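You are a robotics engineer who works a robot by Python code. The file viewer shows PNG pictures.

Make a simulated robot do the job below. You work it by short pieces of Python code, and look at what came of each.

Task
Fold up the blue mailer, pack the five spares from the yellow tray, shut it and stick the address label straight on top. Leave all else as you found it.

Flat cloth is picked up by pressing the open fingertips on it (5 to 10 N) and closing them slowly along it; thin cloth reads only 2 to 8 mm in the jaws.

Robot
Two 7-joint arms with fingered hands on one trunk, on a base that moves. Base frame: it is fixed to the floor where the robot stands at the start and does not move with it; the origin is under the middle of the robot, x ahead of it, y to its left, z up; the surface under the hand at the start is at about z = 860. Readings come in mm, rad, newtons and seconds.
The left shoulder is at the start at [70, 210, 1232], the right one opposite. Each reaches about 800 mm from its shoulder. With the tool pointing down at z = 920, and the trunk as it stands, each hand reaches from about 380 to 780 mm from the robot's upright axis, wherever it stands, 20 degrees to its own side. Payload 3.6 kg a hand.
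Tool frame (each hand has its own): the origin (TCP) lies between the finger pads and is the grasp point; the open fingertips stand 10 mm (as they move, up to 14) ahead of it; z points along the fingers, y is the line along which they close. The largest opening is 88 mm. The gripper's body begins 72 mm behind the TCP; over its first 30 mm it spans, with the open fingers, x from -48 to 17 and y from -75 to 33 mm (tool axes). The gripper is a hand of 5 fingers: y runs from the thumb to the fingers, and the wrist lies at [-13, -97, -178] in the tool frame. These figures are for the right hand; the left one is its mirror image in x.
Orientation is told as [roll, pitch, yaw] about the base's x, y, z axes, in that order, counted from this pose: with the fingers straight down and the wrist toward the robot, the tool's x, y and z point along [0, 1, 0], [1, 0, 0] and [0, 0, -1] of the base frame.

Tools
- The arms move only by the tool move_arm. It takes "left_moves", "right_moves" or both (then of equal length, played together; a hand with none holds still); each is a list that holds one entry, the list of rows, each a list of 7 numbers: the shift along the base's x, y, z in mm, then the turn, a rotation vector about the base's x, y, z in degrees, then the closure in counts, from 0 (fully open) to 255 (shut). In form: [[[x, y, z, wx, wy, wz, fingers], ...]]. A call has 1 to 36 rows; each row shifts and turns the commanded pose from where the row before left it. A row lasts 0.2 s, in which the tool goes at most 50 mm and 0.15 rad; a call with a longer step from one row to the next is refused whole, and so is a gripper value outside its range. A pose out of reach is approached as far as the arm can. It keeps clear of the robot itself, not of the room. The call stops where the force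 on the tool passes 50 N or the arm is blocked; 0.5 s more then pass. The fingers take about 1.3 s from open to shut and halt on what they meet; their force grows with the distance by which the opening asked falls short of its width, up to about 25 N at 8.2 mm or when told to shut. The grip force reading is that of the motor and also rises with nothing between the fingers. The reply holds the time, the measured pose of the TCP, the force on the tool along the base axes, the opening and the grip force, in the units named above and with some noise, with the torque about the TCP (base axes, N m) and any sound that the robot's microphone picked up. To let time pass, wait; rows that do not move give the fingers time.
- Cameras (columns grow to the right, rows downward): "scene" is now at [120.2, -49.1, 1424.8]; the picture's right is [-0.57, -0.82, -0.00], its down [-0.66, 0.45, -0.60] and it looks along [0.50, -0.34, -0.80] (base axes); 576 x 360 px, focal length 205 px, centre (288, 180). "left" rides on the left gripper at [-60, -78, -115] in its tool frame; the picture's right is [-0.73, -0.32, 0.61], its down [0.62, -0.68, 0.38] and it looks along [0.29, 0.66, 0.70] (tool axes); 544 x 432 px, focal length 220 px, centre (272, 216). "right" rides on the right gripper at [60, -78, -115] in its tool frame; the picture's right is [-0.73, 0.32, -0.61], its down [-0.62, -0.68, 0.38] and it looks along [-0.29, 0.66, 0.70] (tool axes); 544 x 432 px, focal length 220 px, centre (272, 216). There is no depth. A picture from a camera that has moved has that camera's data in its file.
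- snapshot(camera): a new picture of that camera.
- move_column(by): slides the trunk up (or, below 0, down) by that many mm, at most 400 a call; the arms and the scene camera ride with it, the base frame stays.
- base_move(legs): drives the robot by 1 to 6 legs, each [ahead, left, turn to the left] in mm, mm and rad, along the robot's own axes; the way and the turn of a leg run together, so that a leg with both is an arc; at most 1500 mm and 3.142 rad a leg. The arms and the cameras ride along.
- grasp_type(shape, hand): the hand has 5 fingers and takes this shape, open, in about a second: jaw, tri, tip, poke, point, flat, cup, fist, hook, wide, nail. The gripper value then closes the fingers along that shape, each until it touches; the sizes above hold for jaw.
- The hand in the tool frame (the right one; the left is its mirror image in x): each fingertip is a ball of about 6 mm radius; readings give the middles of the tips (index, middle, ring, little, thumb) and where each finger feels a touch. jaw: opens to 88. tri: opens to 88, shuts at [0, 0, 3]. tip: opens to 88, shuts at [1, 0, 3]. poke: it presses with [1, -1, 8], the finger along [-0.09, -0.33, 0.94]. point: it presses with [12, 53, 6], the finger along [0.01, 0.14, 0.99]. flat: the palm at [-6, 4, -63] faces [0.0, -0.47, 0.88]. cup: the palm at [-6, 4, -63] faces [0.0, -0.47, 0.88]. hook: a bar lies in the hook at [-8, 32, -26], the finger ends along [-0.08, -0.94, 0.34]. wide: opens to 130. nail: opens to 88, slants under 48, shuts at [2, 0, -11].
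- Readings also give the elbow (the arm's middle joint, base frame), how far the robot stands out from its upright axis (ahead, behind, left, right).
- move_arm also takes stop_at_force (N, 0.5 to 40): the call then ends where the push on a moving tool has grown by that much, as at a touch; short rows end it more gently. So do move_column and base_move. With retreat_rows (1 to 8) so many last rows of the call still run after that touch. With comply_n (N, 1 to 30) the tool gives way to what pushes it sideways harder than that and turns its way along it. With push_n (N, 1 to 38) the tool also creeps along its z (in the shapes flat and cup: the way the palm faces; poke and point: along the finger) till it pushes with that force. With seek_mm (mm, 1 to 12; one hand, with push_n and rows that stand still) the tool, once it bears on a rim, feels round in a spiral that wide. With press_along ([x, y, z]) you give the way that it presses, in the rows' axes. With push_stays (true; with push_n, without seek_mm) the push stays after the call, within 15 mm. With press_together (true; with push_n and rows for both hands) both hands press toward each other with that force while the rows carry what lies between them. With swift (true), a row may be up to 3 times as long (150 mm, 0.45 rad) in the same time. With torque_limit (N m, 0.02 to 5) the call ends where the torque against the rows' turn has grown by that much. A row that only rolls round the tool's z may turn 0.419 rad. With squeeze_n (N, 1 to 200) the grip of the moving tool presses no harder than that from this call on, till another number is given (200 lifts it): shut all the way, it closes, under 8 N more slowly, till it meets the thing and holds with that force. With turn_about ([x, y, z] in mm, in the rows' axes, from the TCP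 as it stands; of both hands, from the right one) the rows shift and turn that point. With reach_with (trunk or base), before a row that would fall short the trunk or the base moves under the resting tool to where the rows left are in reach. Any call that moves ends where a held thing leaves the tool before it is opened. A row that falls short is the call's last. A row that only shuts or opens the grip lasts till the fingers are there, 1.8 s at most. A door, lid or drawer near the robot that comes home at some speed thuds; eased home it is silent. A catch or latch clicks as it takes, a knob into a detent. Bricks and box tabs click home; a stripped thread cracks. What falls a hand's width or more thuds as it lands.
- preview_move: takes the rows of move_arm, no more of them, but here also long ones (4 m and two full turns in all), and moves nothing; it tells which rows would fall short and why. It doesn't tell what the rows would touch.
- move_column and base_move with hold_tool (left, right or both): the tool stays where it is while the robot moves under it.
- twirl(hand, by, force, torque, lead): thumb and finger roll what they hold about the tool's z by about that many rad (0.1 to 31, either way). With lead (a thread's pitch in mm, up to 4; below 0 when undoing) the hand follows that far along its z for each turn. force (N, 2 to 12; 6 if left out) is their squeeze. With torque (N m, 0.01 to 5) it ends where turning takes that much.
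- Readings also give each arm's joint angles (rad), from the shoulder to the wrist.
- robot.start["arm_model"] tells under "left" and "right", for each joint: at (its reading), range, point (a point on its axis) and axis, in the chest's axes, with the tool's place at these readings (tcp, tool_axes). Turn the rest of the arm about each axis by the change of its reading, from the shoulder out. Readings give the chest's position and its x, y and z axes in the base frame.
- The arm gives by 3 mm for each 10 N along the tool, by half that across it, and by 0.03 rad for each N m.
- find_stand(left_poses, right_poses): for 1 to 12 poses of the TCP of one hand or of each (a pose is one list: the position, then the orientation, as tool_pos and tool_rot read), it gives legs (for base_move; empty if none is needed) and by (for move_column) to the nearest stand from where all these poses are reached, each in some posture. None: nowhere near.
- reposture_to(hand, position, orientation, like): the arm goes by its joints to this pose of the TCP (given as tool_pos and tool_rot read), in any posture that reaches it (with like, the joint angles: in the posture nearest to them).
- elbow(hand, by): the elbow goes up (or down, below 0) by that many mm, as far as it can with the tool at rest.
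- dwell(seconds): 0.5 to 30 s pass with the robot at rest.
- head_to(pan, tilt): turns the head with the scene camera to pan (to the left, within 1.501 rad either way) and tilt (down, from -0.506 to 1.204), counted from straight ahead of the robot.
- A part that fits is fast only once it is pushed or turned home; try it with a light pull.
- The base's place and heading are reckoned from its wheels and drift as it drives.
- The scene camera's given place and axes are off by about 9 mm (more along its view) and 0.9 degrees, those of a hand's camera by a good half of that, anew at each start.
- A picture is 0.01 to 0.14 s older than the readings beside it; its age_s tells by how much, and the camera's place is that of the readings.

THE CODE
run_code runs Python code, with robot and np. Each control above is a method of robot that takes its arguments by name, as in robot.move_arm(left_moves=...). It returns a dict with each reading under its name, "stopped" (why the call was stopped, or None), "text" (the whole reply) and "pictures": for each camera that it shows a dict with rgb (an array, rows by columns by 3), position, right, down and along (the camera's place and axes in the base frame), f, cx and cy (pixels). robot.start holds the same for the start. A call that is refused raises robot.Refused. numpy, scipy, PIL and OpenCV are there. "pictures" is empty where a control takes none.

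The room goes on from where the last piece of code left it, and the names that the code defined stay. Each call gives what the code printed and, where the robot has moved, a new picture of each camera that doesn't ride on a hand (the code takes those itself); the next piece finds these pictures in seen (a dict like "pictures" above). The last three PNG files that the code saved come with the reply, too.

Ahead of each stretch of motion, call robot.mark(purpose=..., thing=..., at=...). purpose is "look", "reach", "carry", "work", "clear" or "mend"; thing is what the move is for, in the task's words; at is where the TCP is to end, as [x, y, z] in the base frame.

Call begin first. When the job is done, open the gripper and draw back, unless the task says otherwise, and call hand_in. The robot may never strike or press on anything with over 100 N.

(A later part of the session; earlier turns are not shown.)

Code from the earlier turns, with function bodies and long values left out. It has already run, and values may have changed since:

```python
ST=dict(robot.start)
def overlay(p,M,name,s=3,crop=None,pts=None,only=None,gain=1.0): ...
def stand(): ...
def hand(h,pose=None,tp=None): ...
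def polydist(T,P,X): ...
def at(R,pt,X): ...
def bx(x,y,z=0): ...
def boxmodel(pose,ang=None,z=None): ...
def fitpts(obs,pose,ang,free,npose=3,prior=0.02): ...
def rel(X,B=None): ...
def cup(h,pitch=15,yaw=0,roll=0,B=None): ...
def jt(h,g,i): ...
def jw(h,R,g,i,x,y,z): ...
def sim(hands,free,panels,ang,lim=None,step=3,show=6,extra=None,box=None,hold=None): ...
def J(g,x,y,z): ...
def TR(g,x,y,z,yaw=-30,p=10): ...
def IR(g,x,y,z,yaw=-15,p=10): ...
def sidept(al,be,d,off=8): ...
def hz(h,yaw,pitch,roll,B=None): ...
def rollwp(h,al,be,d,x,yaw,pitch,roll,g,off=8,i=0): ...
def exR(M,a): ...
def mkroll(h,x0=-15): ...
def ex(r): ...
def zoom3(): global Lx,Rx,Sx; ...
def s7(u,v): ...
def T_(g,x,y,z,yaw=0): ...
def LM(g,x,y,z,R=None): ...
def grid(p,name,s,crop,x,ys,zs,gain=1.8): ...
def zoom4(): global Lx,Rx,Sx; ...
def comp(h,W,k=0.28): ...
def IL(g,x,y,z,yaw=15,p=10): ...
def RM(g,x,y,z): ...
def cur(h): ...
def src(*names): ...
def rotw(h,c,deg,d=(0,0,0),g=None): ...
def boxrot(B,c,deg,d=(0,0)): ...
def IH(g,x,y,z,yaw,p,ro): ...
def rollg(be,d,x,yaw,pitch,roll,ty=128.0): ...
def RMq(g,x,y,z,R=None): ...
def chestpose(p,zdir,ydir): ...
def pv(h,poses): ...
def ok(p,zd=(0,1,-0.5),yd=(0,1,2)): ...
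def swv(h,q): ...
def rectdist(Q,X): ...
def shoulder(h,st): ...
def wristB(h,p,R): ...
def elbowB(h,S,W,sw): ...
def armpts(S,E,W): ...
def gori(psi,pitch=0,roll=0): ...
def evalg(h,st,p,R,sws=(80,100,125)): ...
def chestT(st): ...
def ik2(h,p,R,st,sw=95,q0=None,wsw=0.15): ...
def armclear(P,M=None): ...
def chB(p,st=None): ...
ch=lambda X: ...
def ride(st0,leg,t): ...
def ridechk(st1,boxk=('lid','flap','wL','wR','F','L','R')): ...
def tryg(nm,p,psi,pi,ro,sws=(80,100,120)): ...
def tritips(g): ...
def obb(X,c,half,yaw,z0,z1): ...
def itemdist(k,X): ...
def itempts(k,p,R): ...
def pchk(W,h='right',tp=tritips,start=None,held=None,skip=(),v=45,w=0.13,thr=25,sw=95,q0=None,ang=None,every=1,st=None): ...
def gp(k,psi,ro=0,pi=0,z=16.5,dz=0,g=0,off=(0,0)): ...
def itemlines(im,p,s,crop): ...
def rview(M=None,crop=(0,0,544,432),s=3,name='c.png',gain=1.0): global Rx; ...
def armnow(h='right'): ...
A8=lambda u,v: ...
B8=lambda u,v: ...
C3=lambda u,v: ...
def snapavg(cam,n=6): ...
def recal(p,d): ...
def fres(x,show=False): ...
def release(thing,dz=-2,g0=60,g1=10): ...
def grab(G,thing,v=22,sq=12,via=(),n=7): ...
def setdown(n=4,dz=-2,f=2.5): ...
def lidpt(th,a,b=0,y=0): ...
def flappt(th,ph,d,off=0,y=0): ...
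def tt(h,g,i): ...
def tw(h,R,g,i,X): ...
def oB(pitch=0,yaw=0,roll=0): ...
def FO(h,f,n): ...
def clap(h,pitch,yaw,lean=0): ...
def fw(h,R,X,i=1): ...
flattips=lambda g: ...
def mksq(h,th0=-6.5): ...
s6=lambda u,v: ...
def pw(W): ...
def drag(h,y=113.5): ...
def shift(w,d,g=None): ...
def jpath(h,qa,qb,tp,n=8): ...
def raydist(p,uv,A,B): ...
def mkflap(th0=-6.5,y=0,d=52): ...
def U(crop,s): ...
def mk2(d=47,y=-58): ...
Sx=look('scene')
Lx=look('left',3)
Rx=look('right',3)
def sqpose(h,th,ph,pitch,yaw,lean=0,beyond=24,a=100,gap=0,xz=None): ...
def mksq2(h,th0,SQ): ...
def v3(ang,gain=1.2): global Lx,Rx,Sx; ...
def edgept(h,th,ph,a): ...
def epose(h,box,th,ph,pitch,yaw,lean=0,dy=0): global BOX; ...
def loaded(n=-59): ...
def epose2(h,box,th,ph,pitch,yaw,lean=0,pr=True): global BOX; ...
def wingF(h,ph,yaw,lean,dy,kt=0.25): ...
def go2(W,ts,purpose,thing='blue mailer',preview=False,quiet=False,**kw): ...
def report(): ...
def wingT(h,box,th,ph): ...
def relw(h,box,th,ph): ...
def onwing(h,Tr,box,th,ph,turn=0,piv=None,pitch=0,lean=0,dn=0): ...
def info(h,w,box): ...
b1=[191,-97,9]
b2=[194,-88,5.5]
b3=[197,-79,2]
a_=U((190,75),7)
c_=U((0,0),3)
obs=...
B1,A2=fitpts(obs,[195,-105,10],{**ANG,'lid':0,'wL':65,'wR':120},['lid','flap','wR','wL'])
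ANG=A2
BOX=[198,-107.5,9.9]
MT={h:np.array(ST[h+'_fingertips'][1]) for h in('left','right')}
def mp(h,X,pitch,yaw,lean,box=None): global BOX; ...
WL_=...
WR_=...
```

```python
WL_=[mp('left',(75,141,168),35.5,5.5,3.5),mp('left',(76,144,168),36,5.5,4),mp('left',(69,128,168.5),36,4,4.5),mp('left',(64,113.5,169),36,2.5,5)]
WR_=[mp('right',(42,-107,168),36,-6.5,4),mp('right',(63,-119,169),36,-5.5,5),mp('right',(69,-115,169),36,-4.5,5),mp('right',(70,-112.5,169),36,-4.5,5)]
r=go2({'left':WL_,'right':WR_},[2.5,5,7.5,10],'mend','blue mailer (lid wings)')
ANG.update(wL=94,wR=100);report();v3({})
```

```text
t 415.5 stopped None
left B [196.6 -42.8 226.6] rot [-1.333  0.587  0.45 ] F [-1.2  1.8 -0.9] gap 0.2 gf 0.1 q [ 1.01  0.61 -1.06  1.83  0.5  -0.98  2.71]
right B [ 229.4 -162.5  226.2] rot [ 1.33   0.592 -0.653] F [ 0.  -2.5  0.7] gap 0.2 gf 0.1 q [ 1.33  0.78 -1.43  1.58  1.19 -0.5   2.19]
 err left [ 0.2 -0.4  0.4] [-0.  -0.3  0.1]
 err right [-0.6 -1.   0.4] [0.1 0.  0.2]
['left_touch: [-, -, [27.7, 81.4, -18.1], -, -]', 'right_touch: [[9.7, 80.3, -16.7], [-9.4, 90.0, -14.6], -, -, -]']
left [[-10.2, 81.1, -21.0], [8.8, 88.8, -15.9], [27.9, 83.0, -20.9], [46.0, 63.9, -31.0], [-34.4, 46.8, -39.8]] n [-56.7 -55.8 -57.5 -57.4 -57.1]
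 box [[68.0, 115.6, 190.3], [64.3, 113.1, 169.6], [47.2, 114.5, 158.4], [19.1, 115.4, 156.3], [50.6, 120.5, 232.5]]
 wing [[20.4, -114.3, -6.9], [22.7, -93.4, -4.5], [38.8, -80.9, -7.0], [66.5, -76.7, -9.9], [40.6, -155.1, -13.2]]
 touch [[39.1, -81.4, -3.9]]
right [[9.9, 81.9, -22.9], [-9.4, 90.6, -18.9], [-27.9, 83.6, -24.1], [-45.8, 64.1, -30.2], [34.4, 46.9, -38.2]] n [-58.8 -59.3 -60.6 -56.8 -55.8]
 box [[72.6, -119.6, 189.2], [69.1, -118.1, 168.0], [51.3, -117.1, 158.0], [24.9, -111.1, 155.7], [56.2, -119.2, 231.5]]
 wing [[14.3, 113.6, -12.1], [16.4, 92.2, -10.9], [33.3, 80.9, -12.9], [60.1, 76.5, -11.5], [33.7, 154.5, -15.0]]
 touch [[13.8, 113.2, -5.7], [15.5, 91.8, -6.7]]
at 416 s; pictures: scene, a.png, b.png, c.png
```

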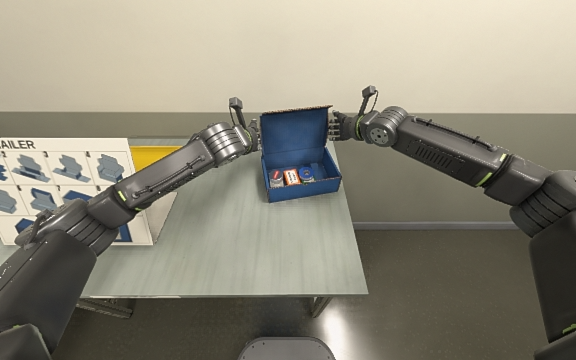

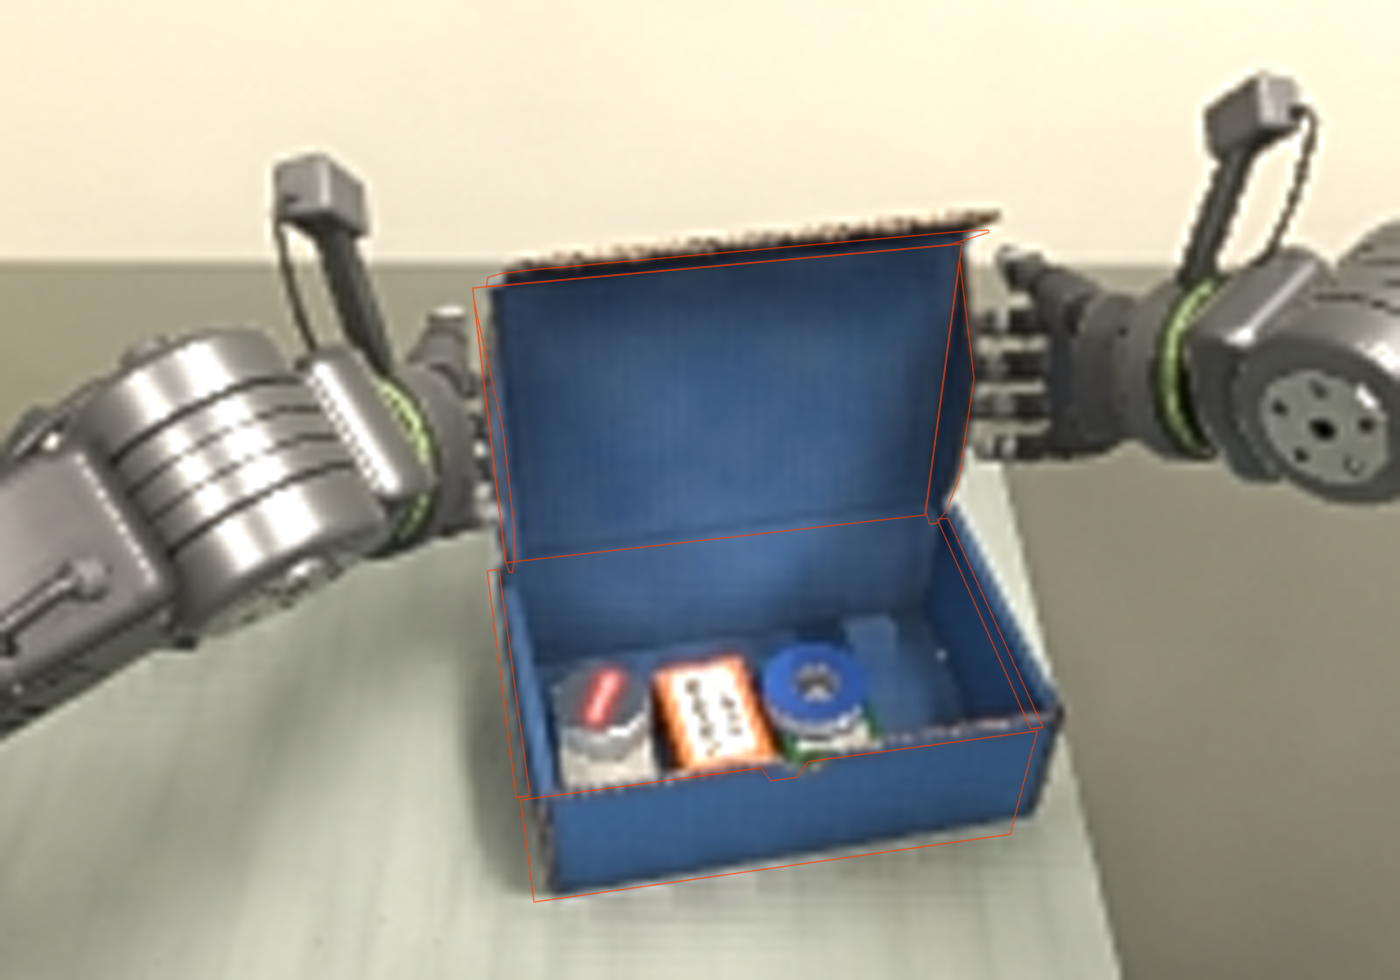

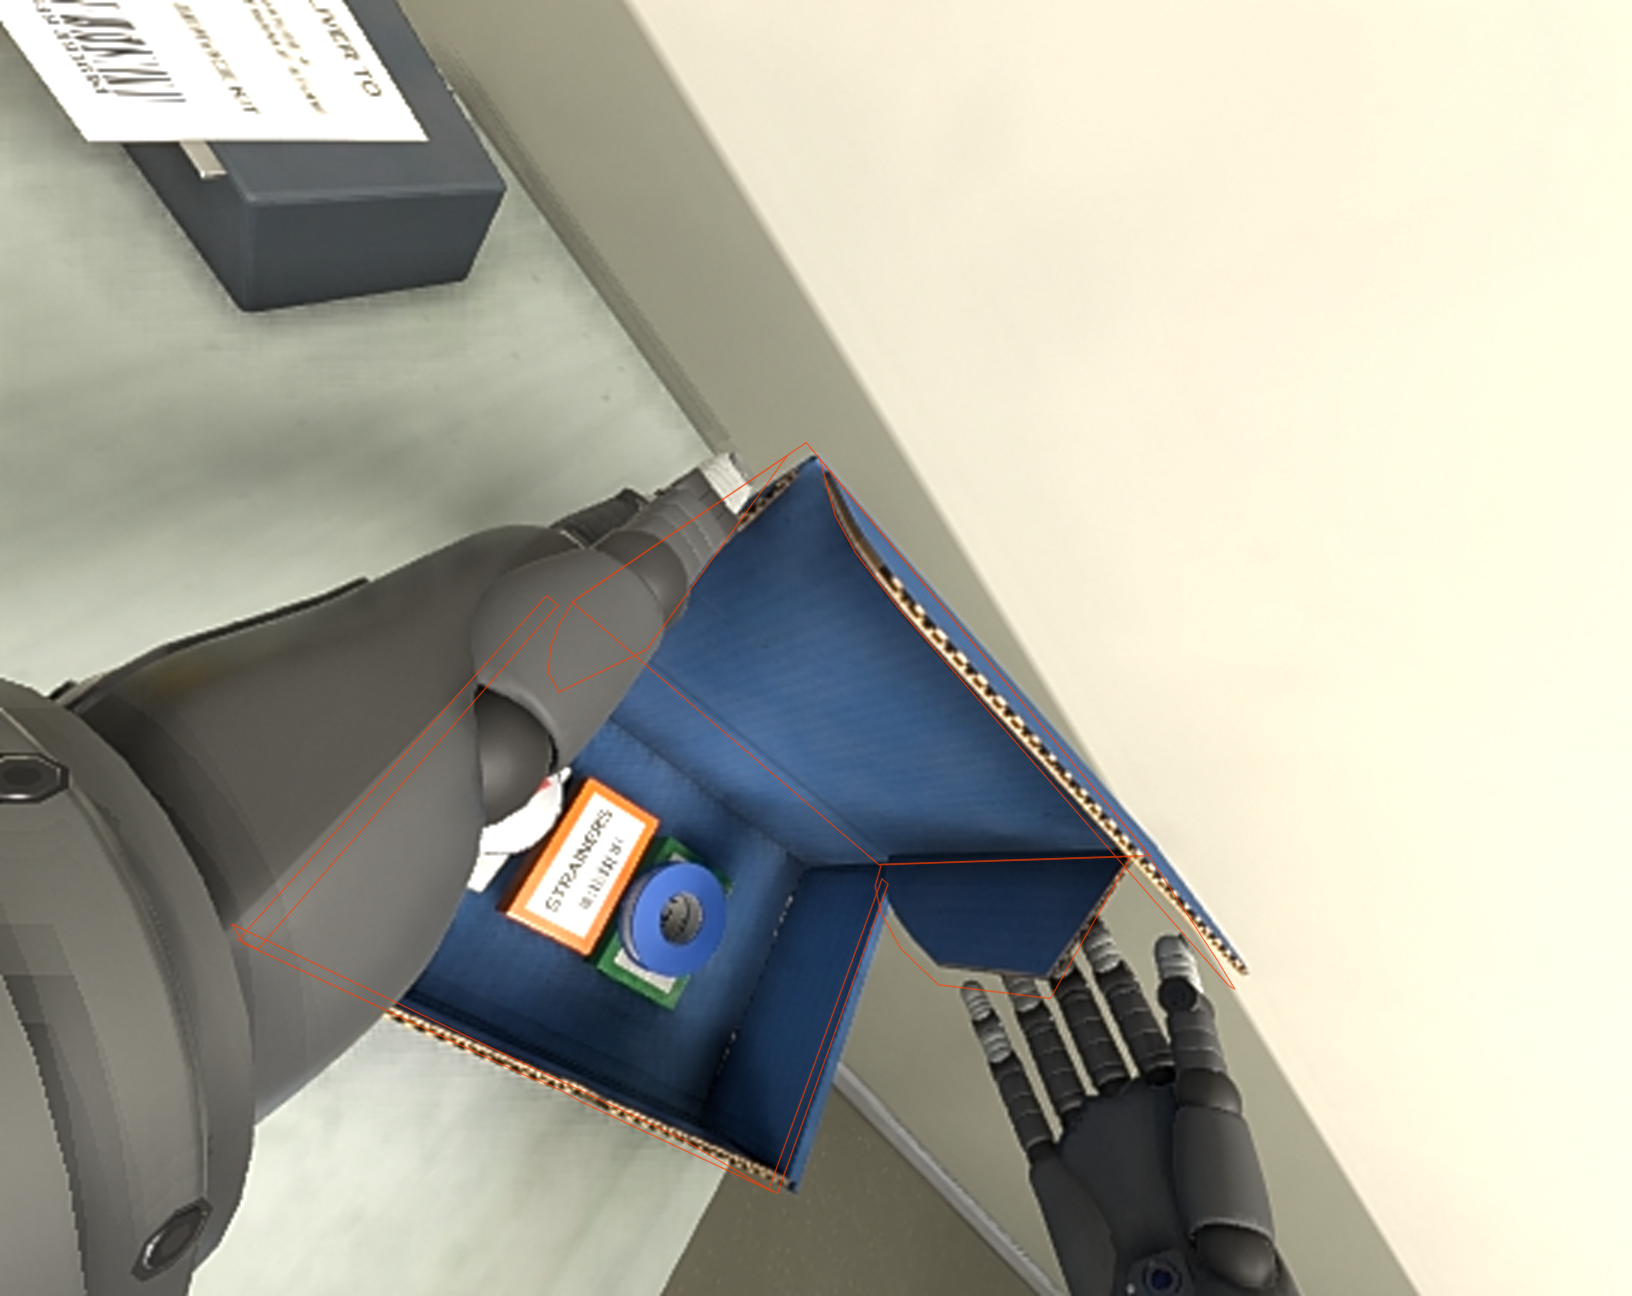

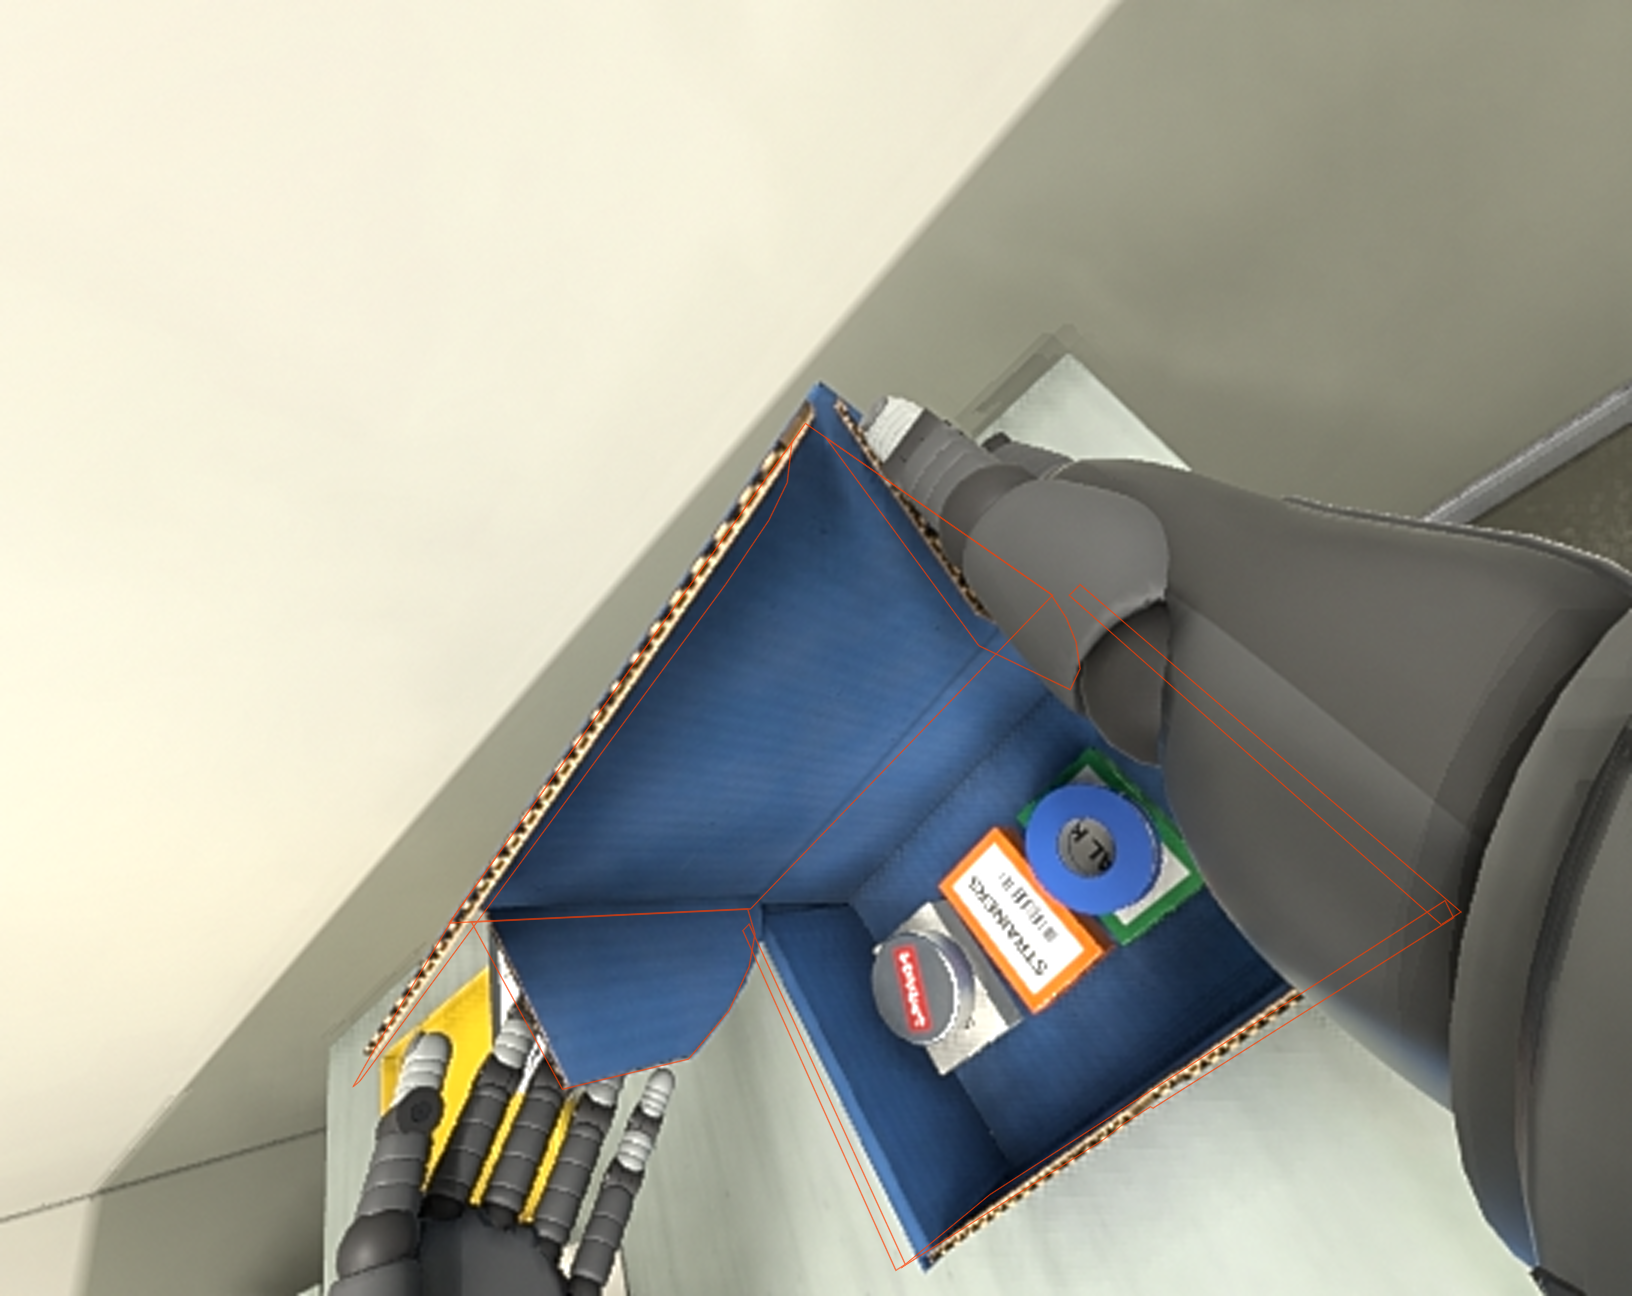

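```python
a_=U((190,75),7);c_=U((0,0),3)
obs=[(Sx,'base',3,a_(552,893)),(Sx,'base',2,a_(1035,812)),(Sx,'lid',1,a_(490,282)),(Sx,'F',(76,-116),a_(548,793)),(Sx,'F',(76,116),a_(1052,710)),(Sx,'wR',5,a_(973,365)),
(Lx,'lid',1,c_(817,456)),(Lx,'F',(76,116),c_(790,1185)),(Lx,'wR',5,c_(1050,978)),(Lx,'wR',4,c_(935,966)),(Lx,'lid',3,c_(888,856)),(Lx,'flap',4,c_(1243,970)),
(Rx,'lid',2,c_(820,382)),(Rx,'wL',5,c_(565,1088)),(Rx,'wL',4,c_(692,1057)),(Rx,'lid',0,c_(760,893)),(Rx,'flap',3,c_(372,1048)),(Rx,'F',(76,-116),c_(930,1262)),(Rx,'wR',5,c_(980,613))]
B1,A2=fitpts(obs,BOX,ANG,['lid','flap','wR','wL'])
BOX=B1[:3];ANG=A2;report();v3({})
for h in('left','right'):info(h,cur(h),BOX)
overlay(Sx,None,'a.png',14,(245,95,350,210),gain=1.4)
```

```text
pose [ 203.  -117.2   11.7    0.     0.     0. ] {'B': 87.5, 'lid': -2.3, 'eBR': 90.0, 'wR': 106.2, 'iR': 92.0, 'F': 92.0, 'eBL': 90.0, 'eFR': 90.0, 'R': 90.0, 'sR': 88.0, 'eFL': 90.0, 'L': 90.5, 'sL': 88.0, 'iL': 91.0, 'wL': 87.1, 'flap': 58.8} res [1.1 1.  0.5 1.6 1.1 0.2 3.3 1.9 3.  4.4 2.  1.6 3.8 1.2 0.7 2.4 2.5 3.8
 5.6]
left [[-10.2, 81.1, -21.0], [8.8, 88.8, -15.9], [27.9, 83.0, -20.9], [46.0, 63.9, -31.0], [-34.4, 46.8, -39.8]] n [-56.7 -55.8 -57.5 -57.4 -57.1]
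 box [[68.6, 124.0, 190.3], [64.8, 121.6, 169.6], [47.7, 123.6, 158.4], [19.6, 125.3, 156.3], [51.3, 129.5, 232.5]]
 wing [[21.8, -114.2, -12.8], [23.7, -93.3, -10.3], [39.9, -80.6, -11.4], [67.7, -76.2, -11.8], [42.8, -154.8, -17.2]]
 touch [[39.9, -81.1, -8.2]]
right [[9.9, 81.9, -22.9], [-9.4, 90.6, -18.9], [-27.9, 83.6, -24.1], [-45.8, 64.1, -30.2], [34.4, 46.9, -38.2]] n [-58.8 -59.3 -60.6 -56.8 -55.8]
 box [[66.0, -111.3, 189.2], [62.5, -109.6, 168.0], [44.7, -108.1, 158.0], [18.5, -101.2, 155.7], [49.6, -110.3, 231.5]]
 wing [[22.4, 112.9, -7.6], [24.5, 91.5, -6.5], [41.1, 80.1, -9.8], [67.9, 75.5, -10.5], [41.8, 153.7, -12.3]]
 touch [[22.4, 112.6, -1.2], [24.0, 91.1, -2.2]]
left pitch 36 yaw 8 nz -5 [[69, 124, 190], [65, 122, 170], [48, 124, 158], [20, 125, 156], [51, 129, 233]]
right pitch 36 yaw -2 nz -5 [[66, -111, 189], [63, -110, 168], [45, -108, 158], [19, -101, 156], [50, -110, 232]]
at 416 s; pictures: b.png, c.png, a.png
```

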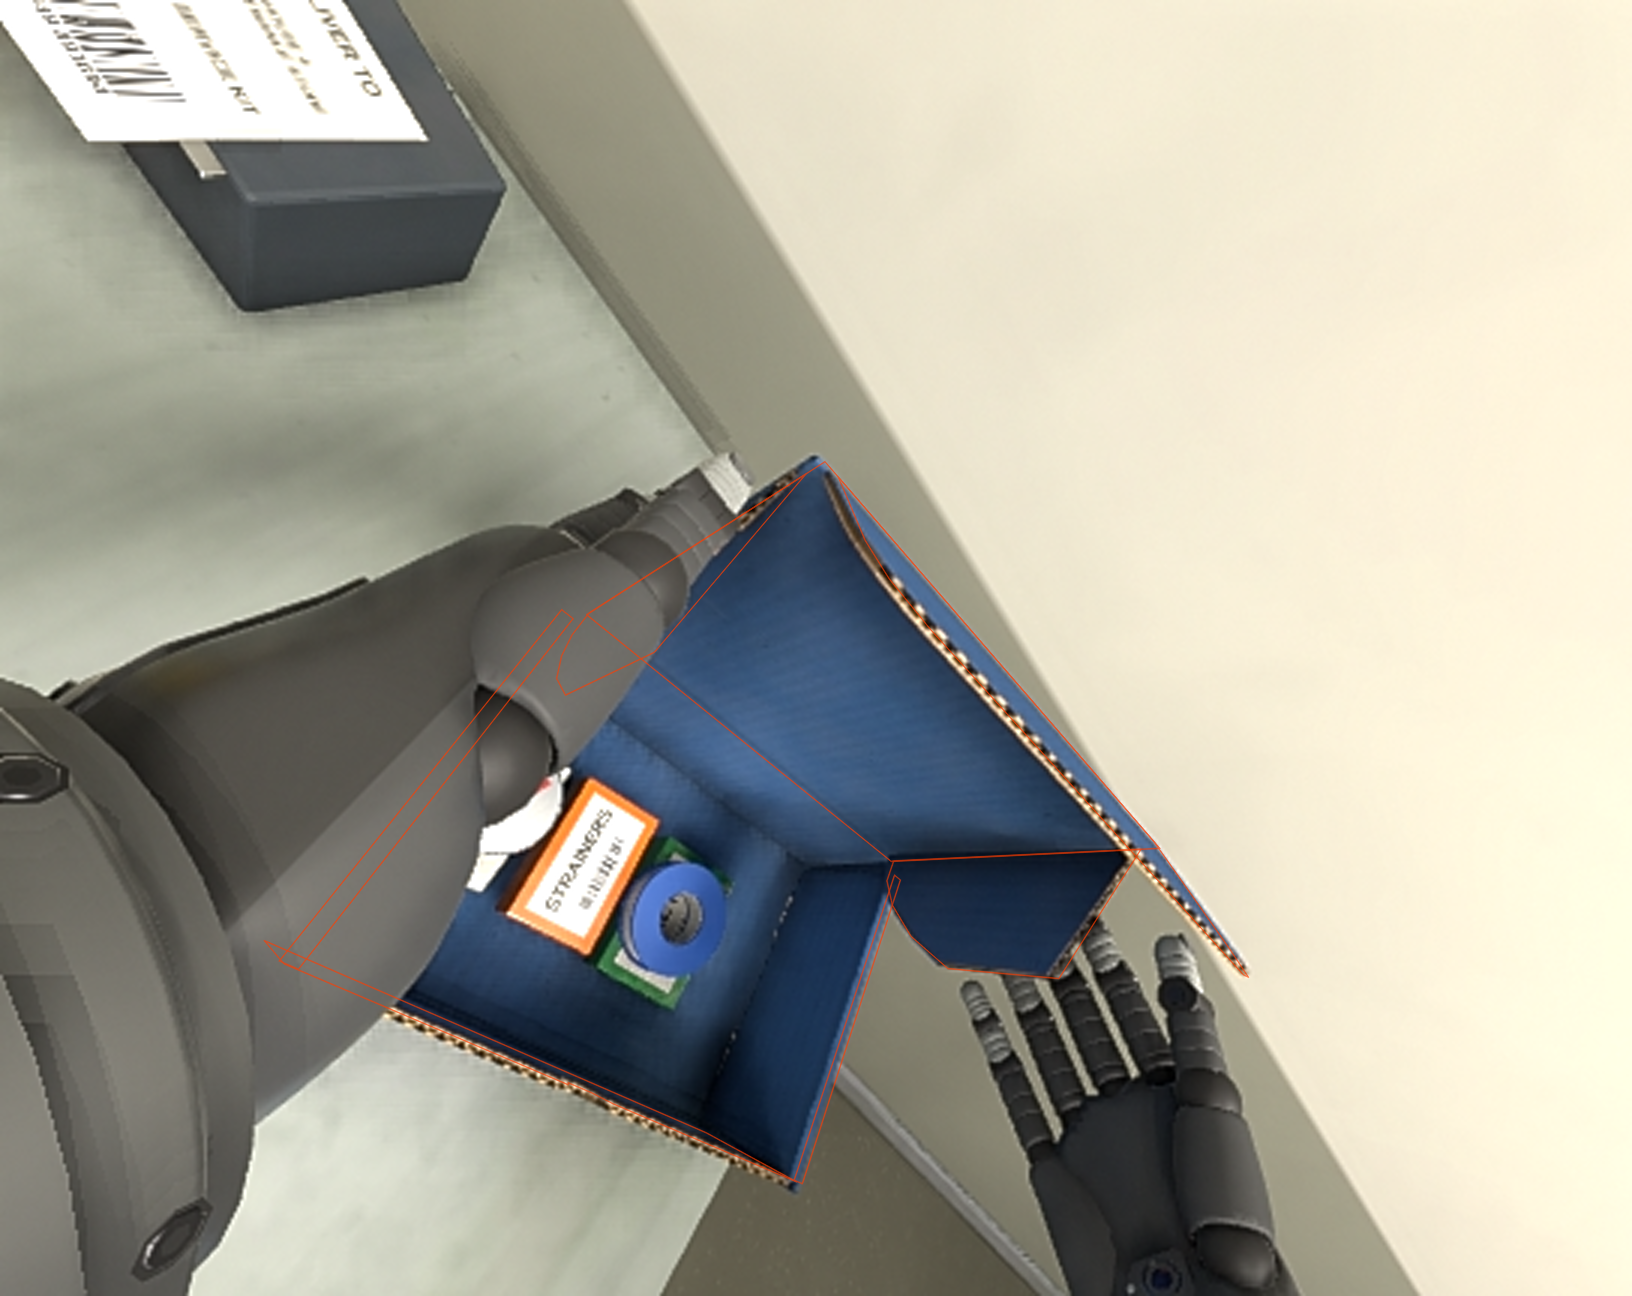

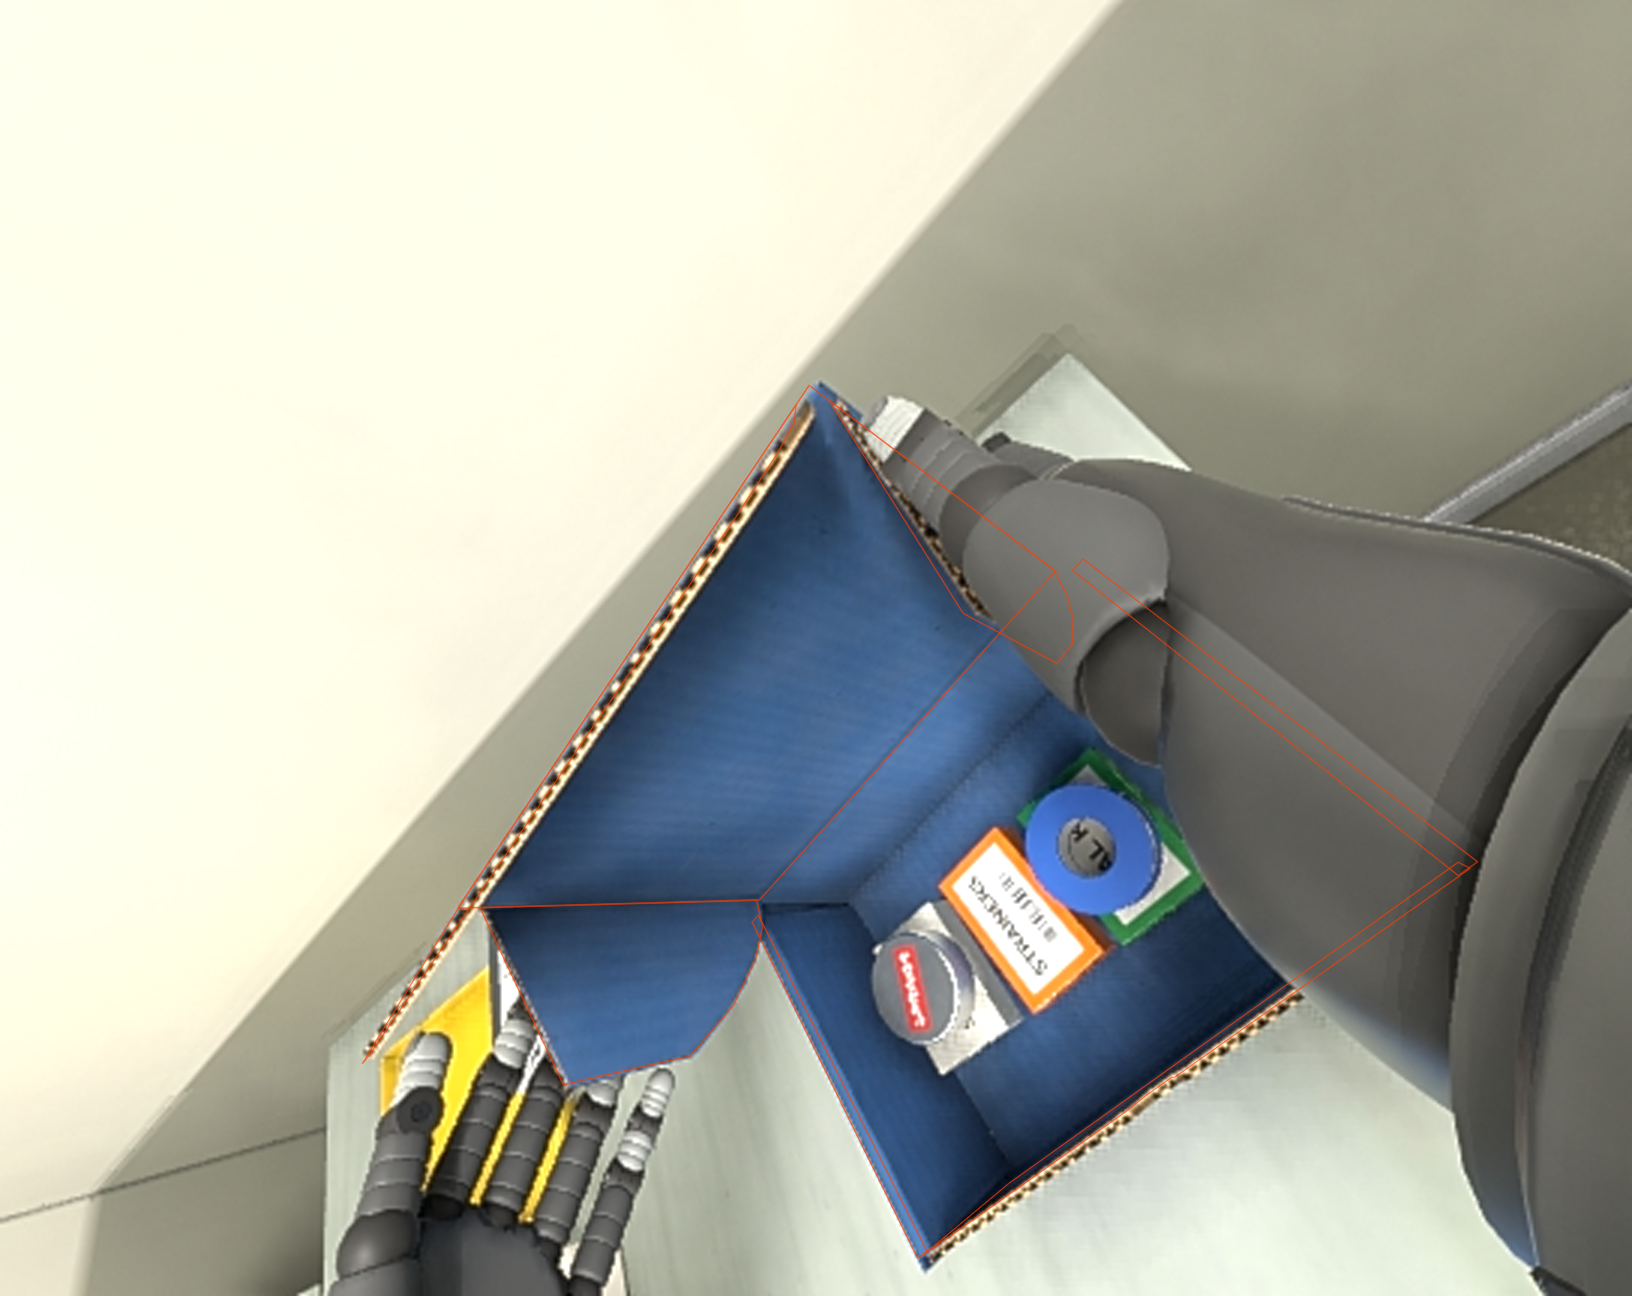

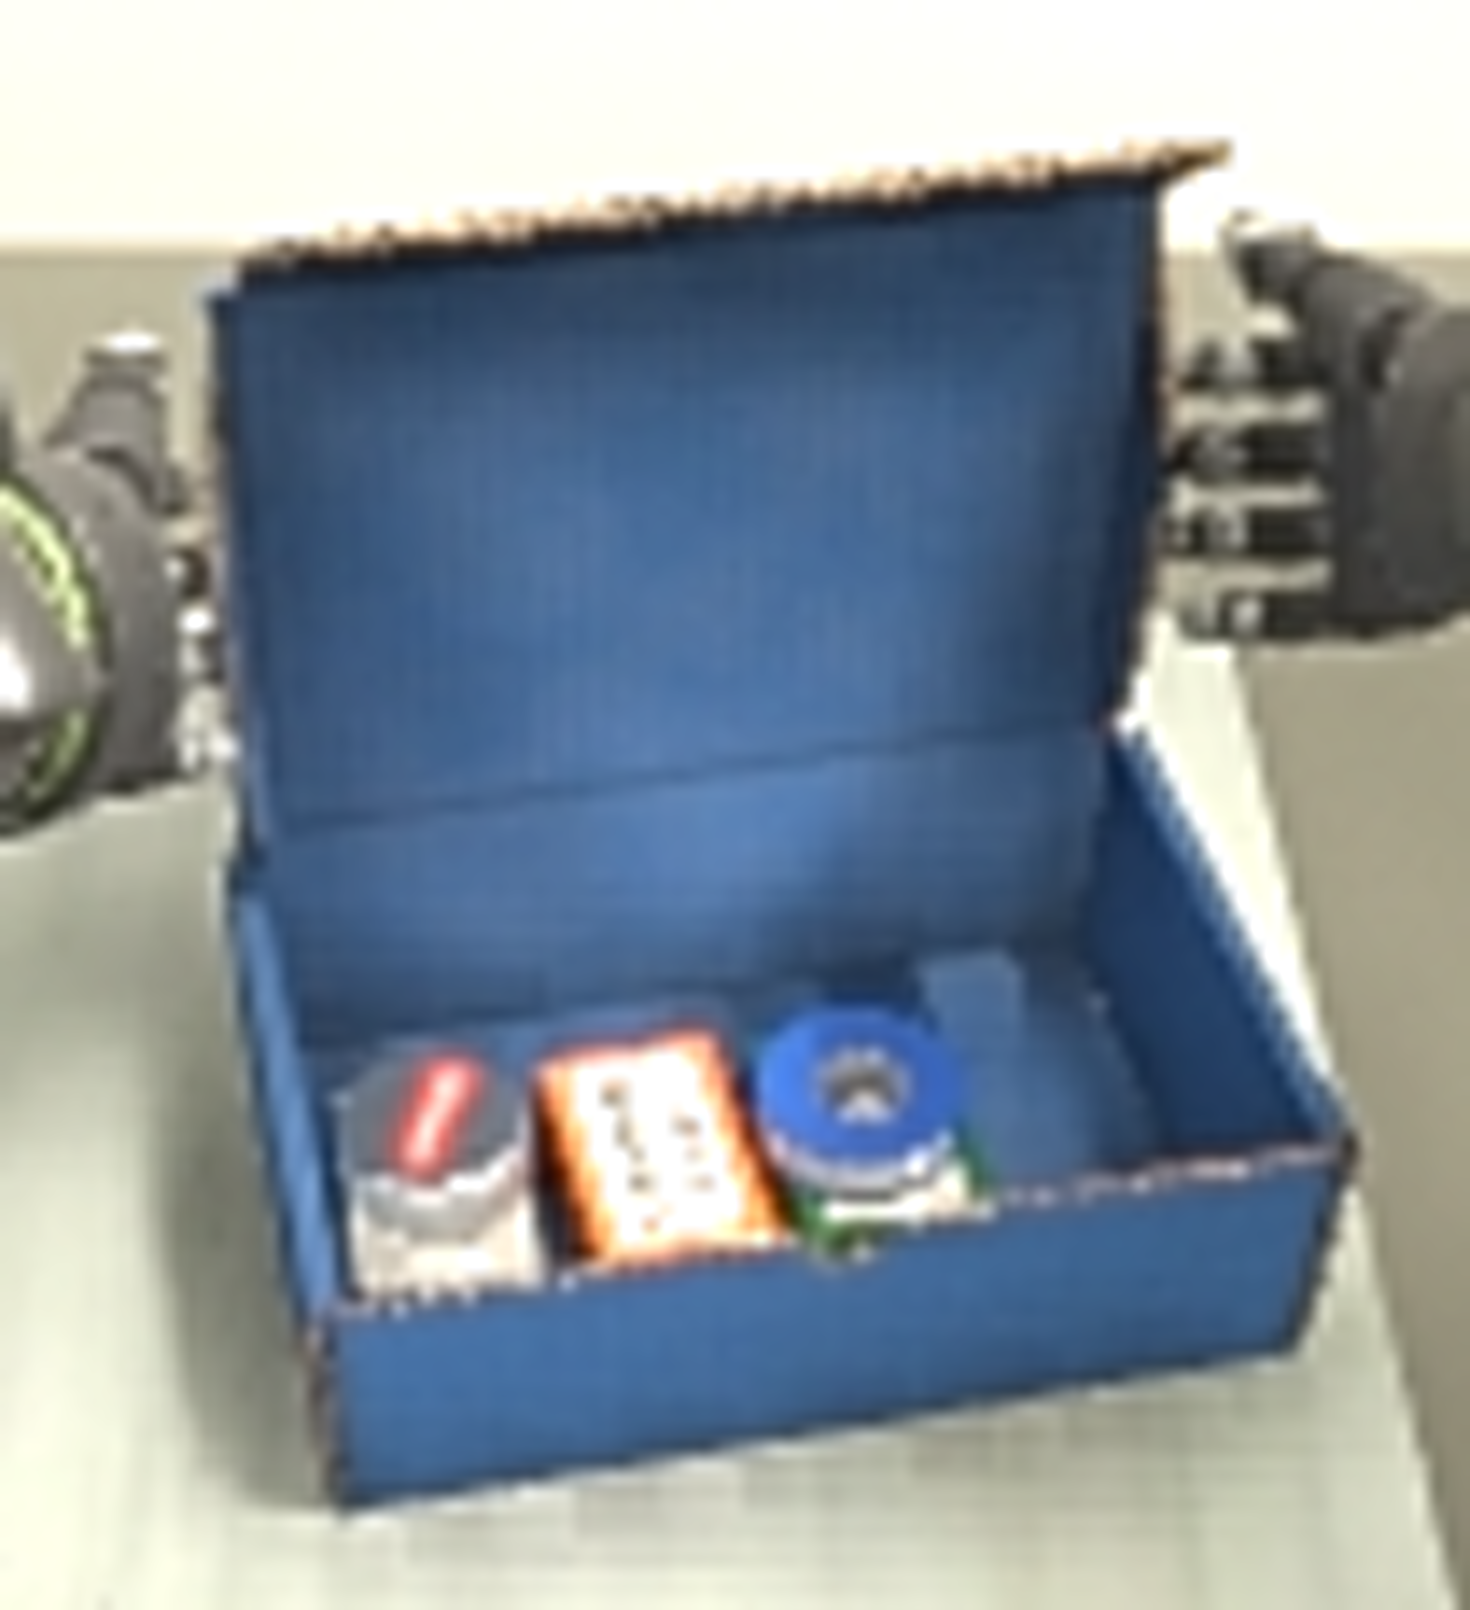

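```python
BOX=[203,-116.7,11.7];ANG.update(wL=81.5,wR=105);th0=ANG['lid']-2.5
def hp2(h,pt,X,pitch,yaw,lean,box=None):
    global BOX
    sv=BOX;BOX=box or BOX
    try: return (*at(clap(h,pitch,yaw,lean),pt,bx(*X)),0)
    finally: BOX=sv
RH=np.array([-27.5,65,-32.]);LR=np.array([27.9,83,-20.9])
FU=np.array([[10.1,80.3,-19.1],[-8.7,87.7,-14.8],[-28.1,82.9,-20.1],[-45.8,64.1,-30.2],[34.4,46.9,-38.2]])
hook=hp2('right',RH,(86,-108.5,166),33,-12,8)
def hrep(h,w,box,ang,tp=FU):
    M=boxmodel(box,{**ANG,**ang});H=hand(h,w,tp);o={}
    for k in('lid','flap','wL' if h=='left' else 'wR','sL' if h=='left' else 'sR','F'):
        d=polydist(*M[k],H[0])[0]-H[1]
        for n in sorted(set(H[2])):
            m=d[H[2]==n].min()
            if m<4:o[k+':'+str(n)]=round(float(m))
    print('  ',o)
info('right',hook,BOX)
for ph in(90,96,102):hrep('right',hook,BOX,{'wR':ph})
print(rel(hook[0]+hook[1]@[-6,4,-63]).round(1),rel(hook[0]+hook[1]@[-36,12,-61]).round(1))
WR_=[mp('right',(68,-118,168),35,-7,6),mp('right',(95,-126,165),34,-10,7),shift(hook,[-2,-7,0]),shift(hook,[0,-1,0]),hook]
WL_=[hp2('left',LR,(50,134,158.4),36,4,5),hp2('left',LR,(51,138,158.4),36,4,5),hp2('left',LR,(50,134,158.4),36,4,5),hp2('left',LR,(48,122,158.4),36,4,5),hp2('left',LR,(47,112.5,158.4),36,4,5)]
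for l,r_ in zip(WL_,WR_): info('left',l,BOX);info('right',r_,BOX);hrep('right',r_,BOX,{'wR':85})
go2({'left':WL_,'right':WR_},[2,4.5,7,9,11],None,preview=True)
print(ik2('left',*WL_[-1][:2],stand(),sw=70)[0].round(2),ik2('right',*WR_[-1][:2],stand(),sw=80)[0].round(2))
```

```text
right pitch 33 yaw -7 nz -8 [[121, -119, 187], [119, -116, 165], [102, -112, 155], [77, -102, 151], [102, -118, 228]]
   {'lid:index': -1, 'lid:little': 4, 'lid:middle': -4, 'lid:ring': -6, 'lid:thumb': 2, 'flap:thumb': 2, 'wR:index': -3, 'wR:little': -3, 'wR:middle': -9, 'wR:palm': -7, 'wR:ring': -8}
   {'lid:index': -1, 'lid:little': 4, 'lid:middle': -4, 'lid:ring': -6, 'lid:thumb': 2, 'flap:thumb': 2, 'wR:index': -2, 'wR:little': -9, 'wR:middle': -5, 'wR:palm': -11, 'wR:ring': -8}
   {'lid:index': -1, 'lid:little': 4, 'lid:middle': -4, 'lid:ring': -6, 'lid:thumb': 2, 'flap:thumb': 2, 'wR:index': -2, 'wR:little': -8, 'wR:middle': -5, 'wR:palm': -8, 'wR:ring': -8}
[  40.  -105.2  220.9] [  31.  -101.1  191.4]
left pitch 36 yaw 8 nz -5 [[71, 135, 190], [67, 132, 170], [50, 134, 158], [22, 136, 156], [54, 140, 233]]
right pitch 35 yaw -3 nz -6 [[71, -125, 188], [68, -123, 167], [50, -121, 156], [24, -114, 154], [53, -124, 230]]
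   {'wR:index': 2, 'wR:little': -4, 'wR:middle': -2, 'wR:ring': -4}
left pitch 36 yaw 8 nz -5 [[72, 139, 190], [68, 136, 170], [51, 138, 158], [23, 140, 156], [55, 144, 233]]
right pitch 34 yaw -5 nz -7 [[97, -133, 185], [94, -131, 163], [77, -128, 153], [52, -119, 150], [79, -132, 226]]
   {'wR:little': -2, 'wR:middle': 3, 'wR:palm': -2, 'wR:ring': -1}
left pitch 36 yaw 8 nz -5 [[71, 135, 190], [67, 132, 170], [50, 134, 158], [22, 136, 156], [54, 140, 233]]
right pitch 33 yaw -7 nz -8 [[119, -126, 187], [117, -123, 165], [100, -119, 155], [75, -109, 151], [100, -125, 228]]
   {'lid:middle': 3, 'lid:ring': 0, 'wR:index': 2, 'wR:little': -7, 'wR:middle': -5, 'wR:palm': -8, 'wR:ring': -9}
left pitch 36 yaw 8 nz -5 [[69, 123, 190], [65, 120, 170], [48, 122, 158], [20, 124, 156], [52, 128, 233]]
right pitch 33 yaw -7 nz -8 [[121, -120, 187], [119, -117, 165], [102, -113, 155], [77, -103, 151], [102, -119, 228]]
   {'lid:index': 0, 'lid:little': 4, 'lid:middle': -3, 'lid:ring': -5, 'lid:thumb': 3, 'flap:thumb': 3, 'wR:index': -4, 'wR:little': -1, 'wR:middle': -9, 'wR:palm': -5, 'wR:ring': -8}
left pitch 36 yaw 8 nz -5 [[68, 113, 190], [64, 111, 170], [47, 112, 158], [19, 114, 156], [51, 118, 233]]
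right pitch 33 yaw -7 nz -8 [[121, -119, 187], [119, -116, 165], [102, -112, 155], [77, -102, 151], [102, -118, 228]]
   {'lid:index': -1, 'lid:little': 4, 'lid:middle': -4, 'lid:ring': -6, 'lid:thumb': 2, 'flap:thumb': 2, 'wR:index': -5, 'wR:little': 0, 'wR:middle': -9, 'wR:palm': -4, 'wR:ring': -8}
every row is in reach
[ 1.03  0.57 -1.08  1.81  0.49 -1.    2.72] [ 1.28  0.61 -1.36  1.31  1.1  -0.44  2.23]
at 416 s; pictures: scene
```

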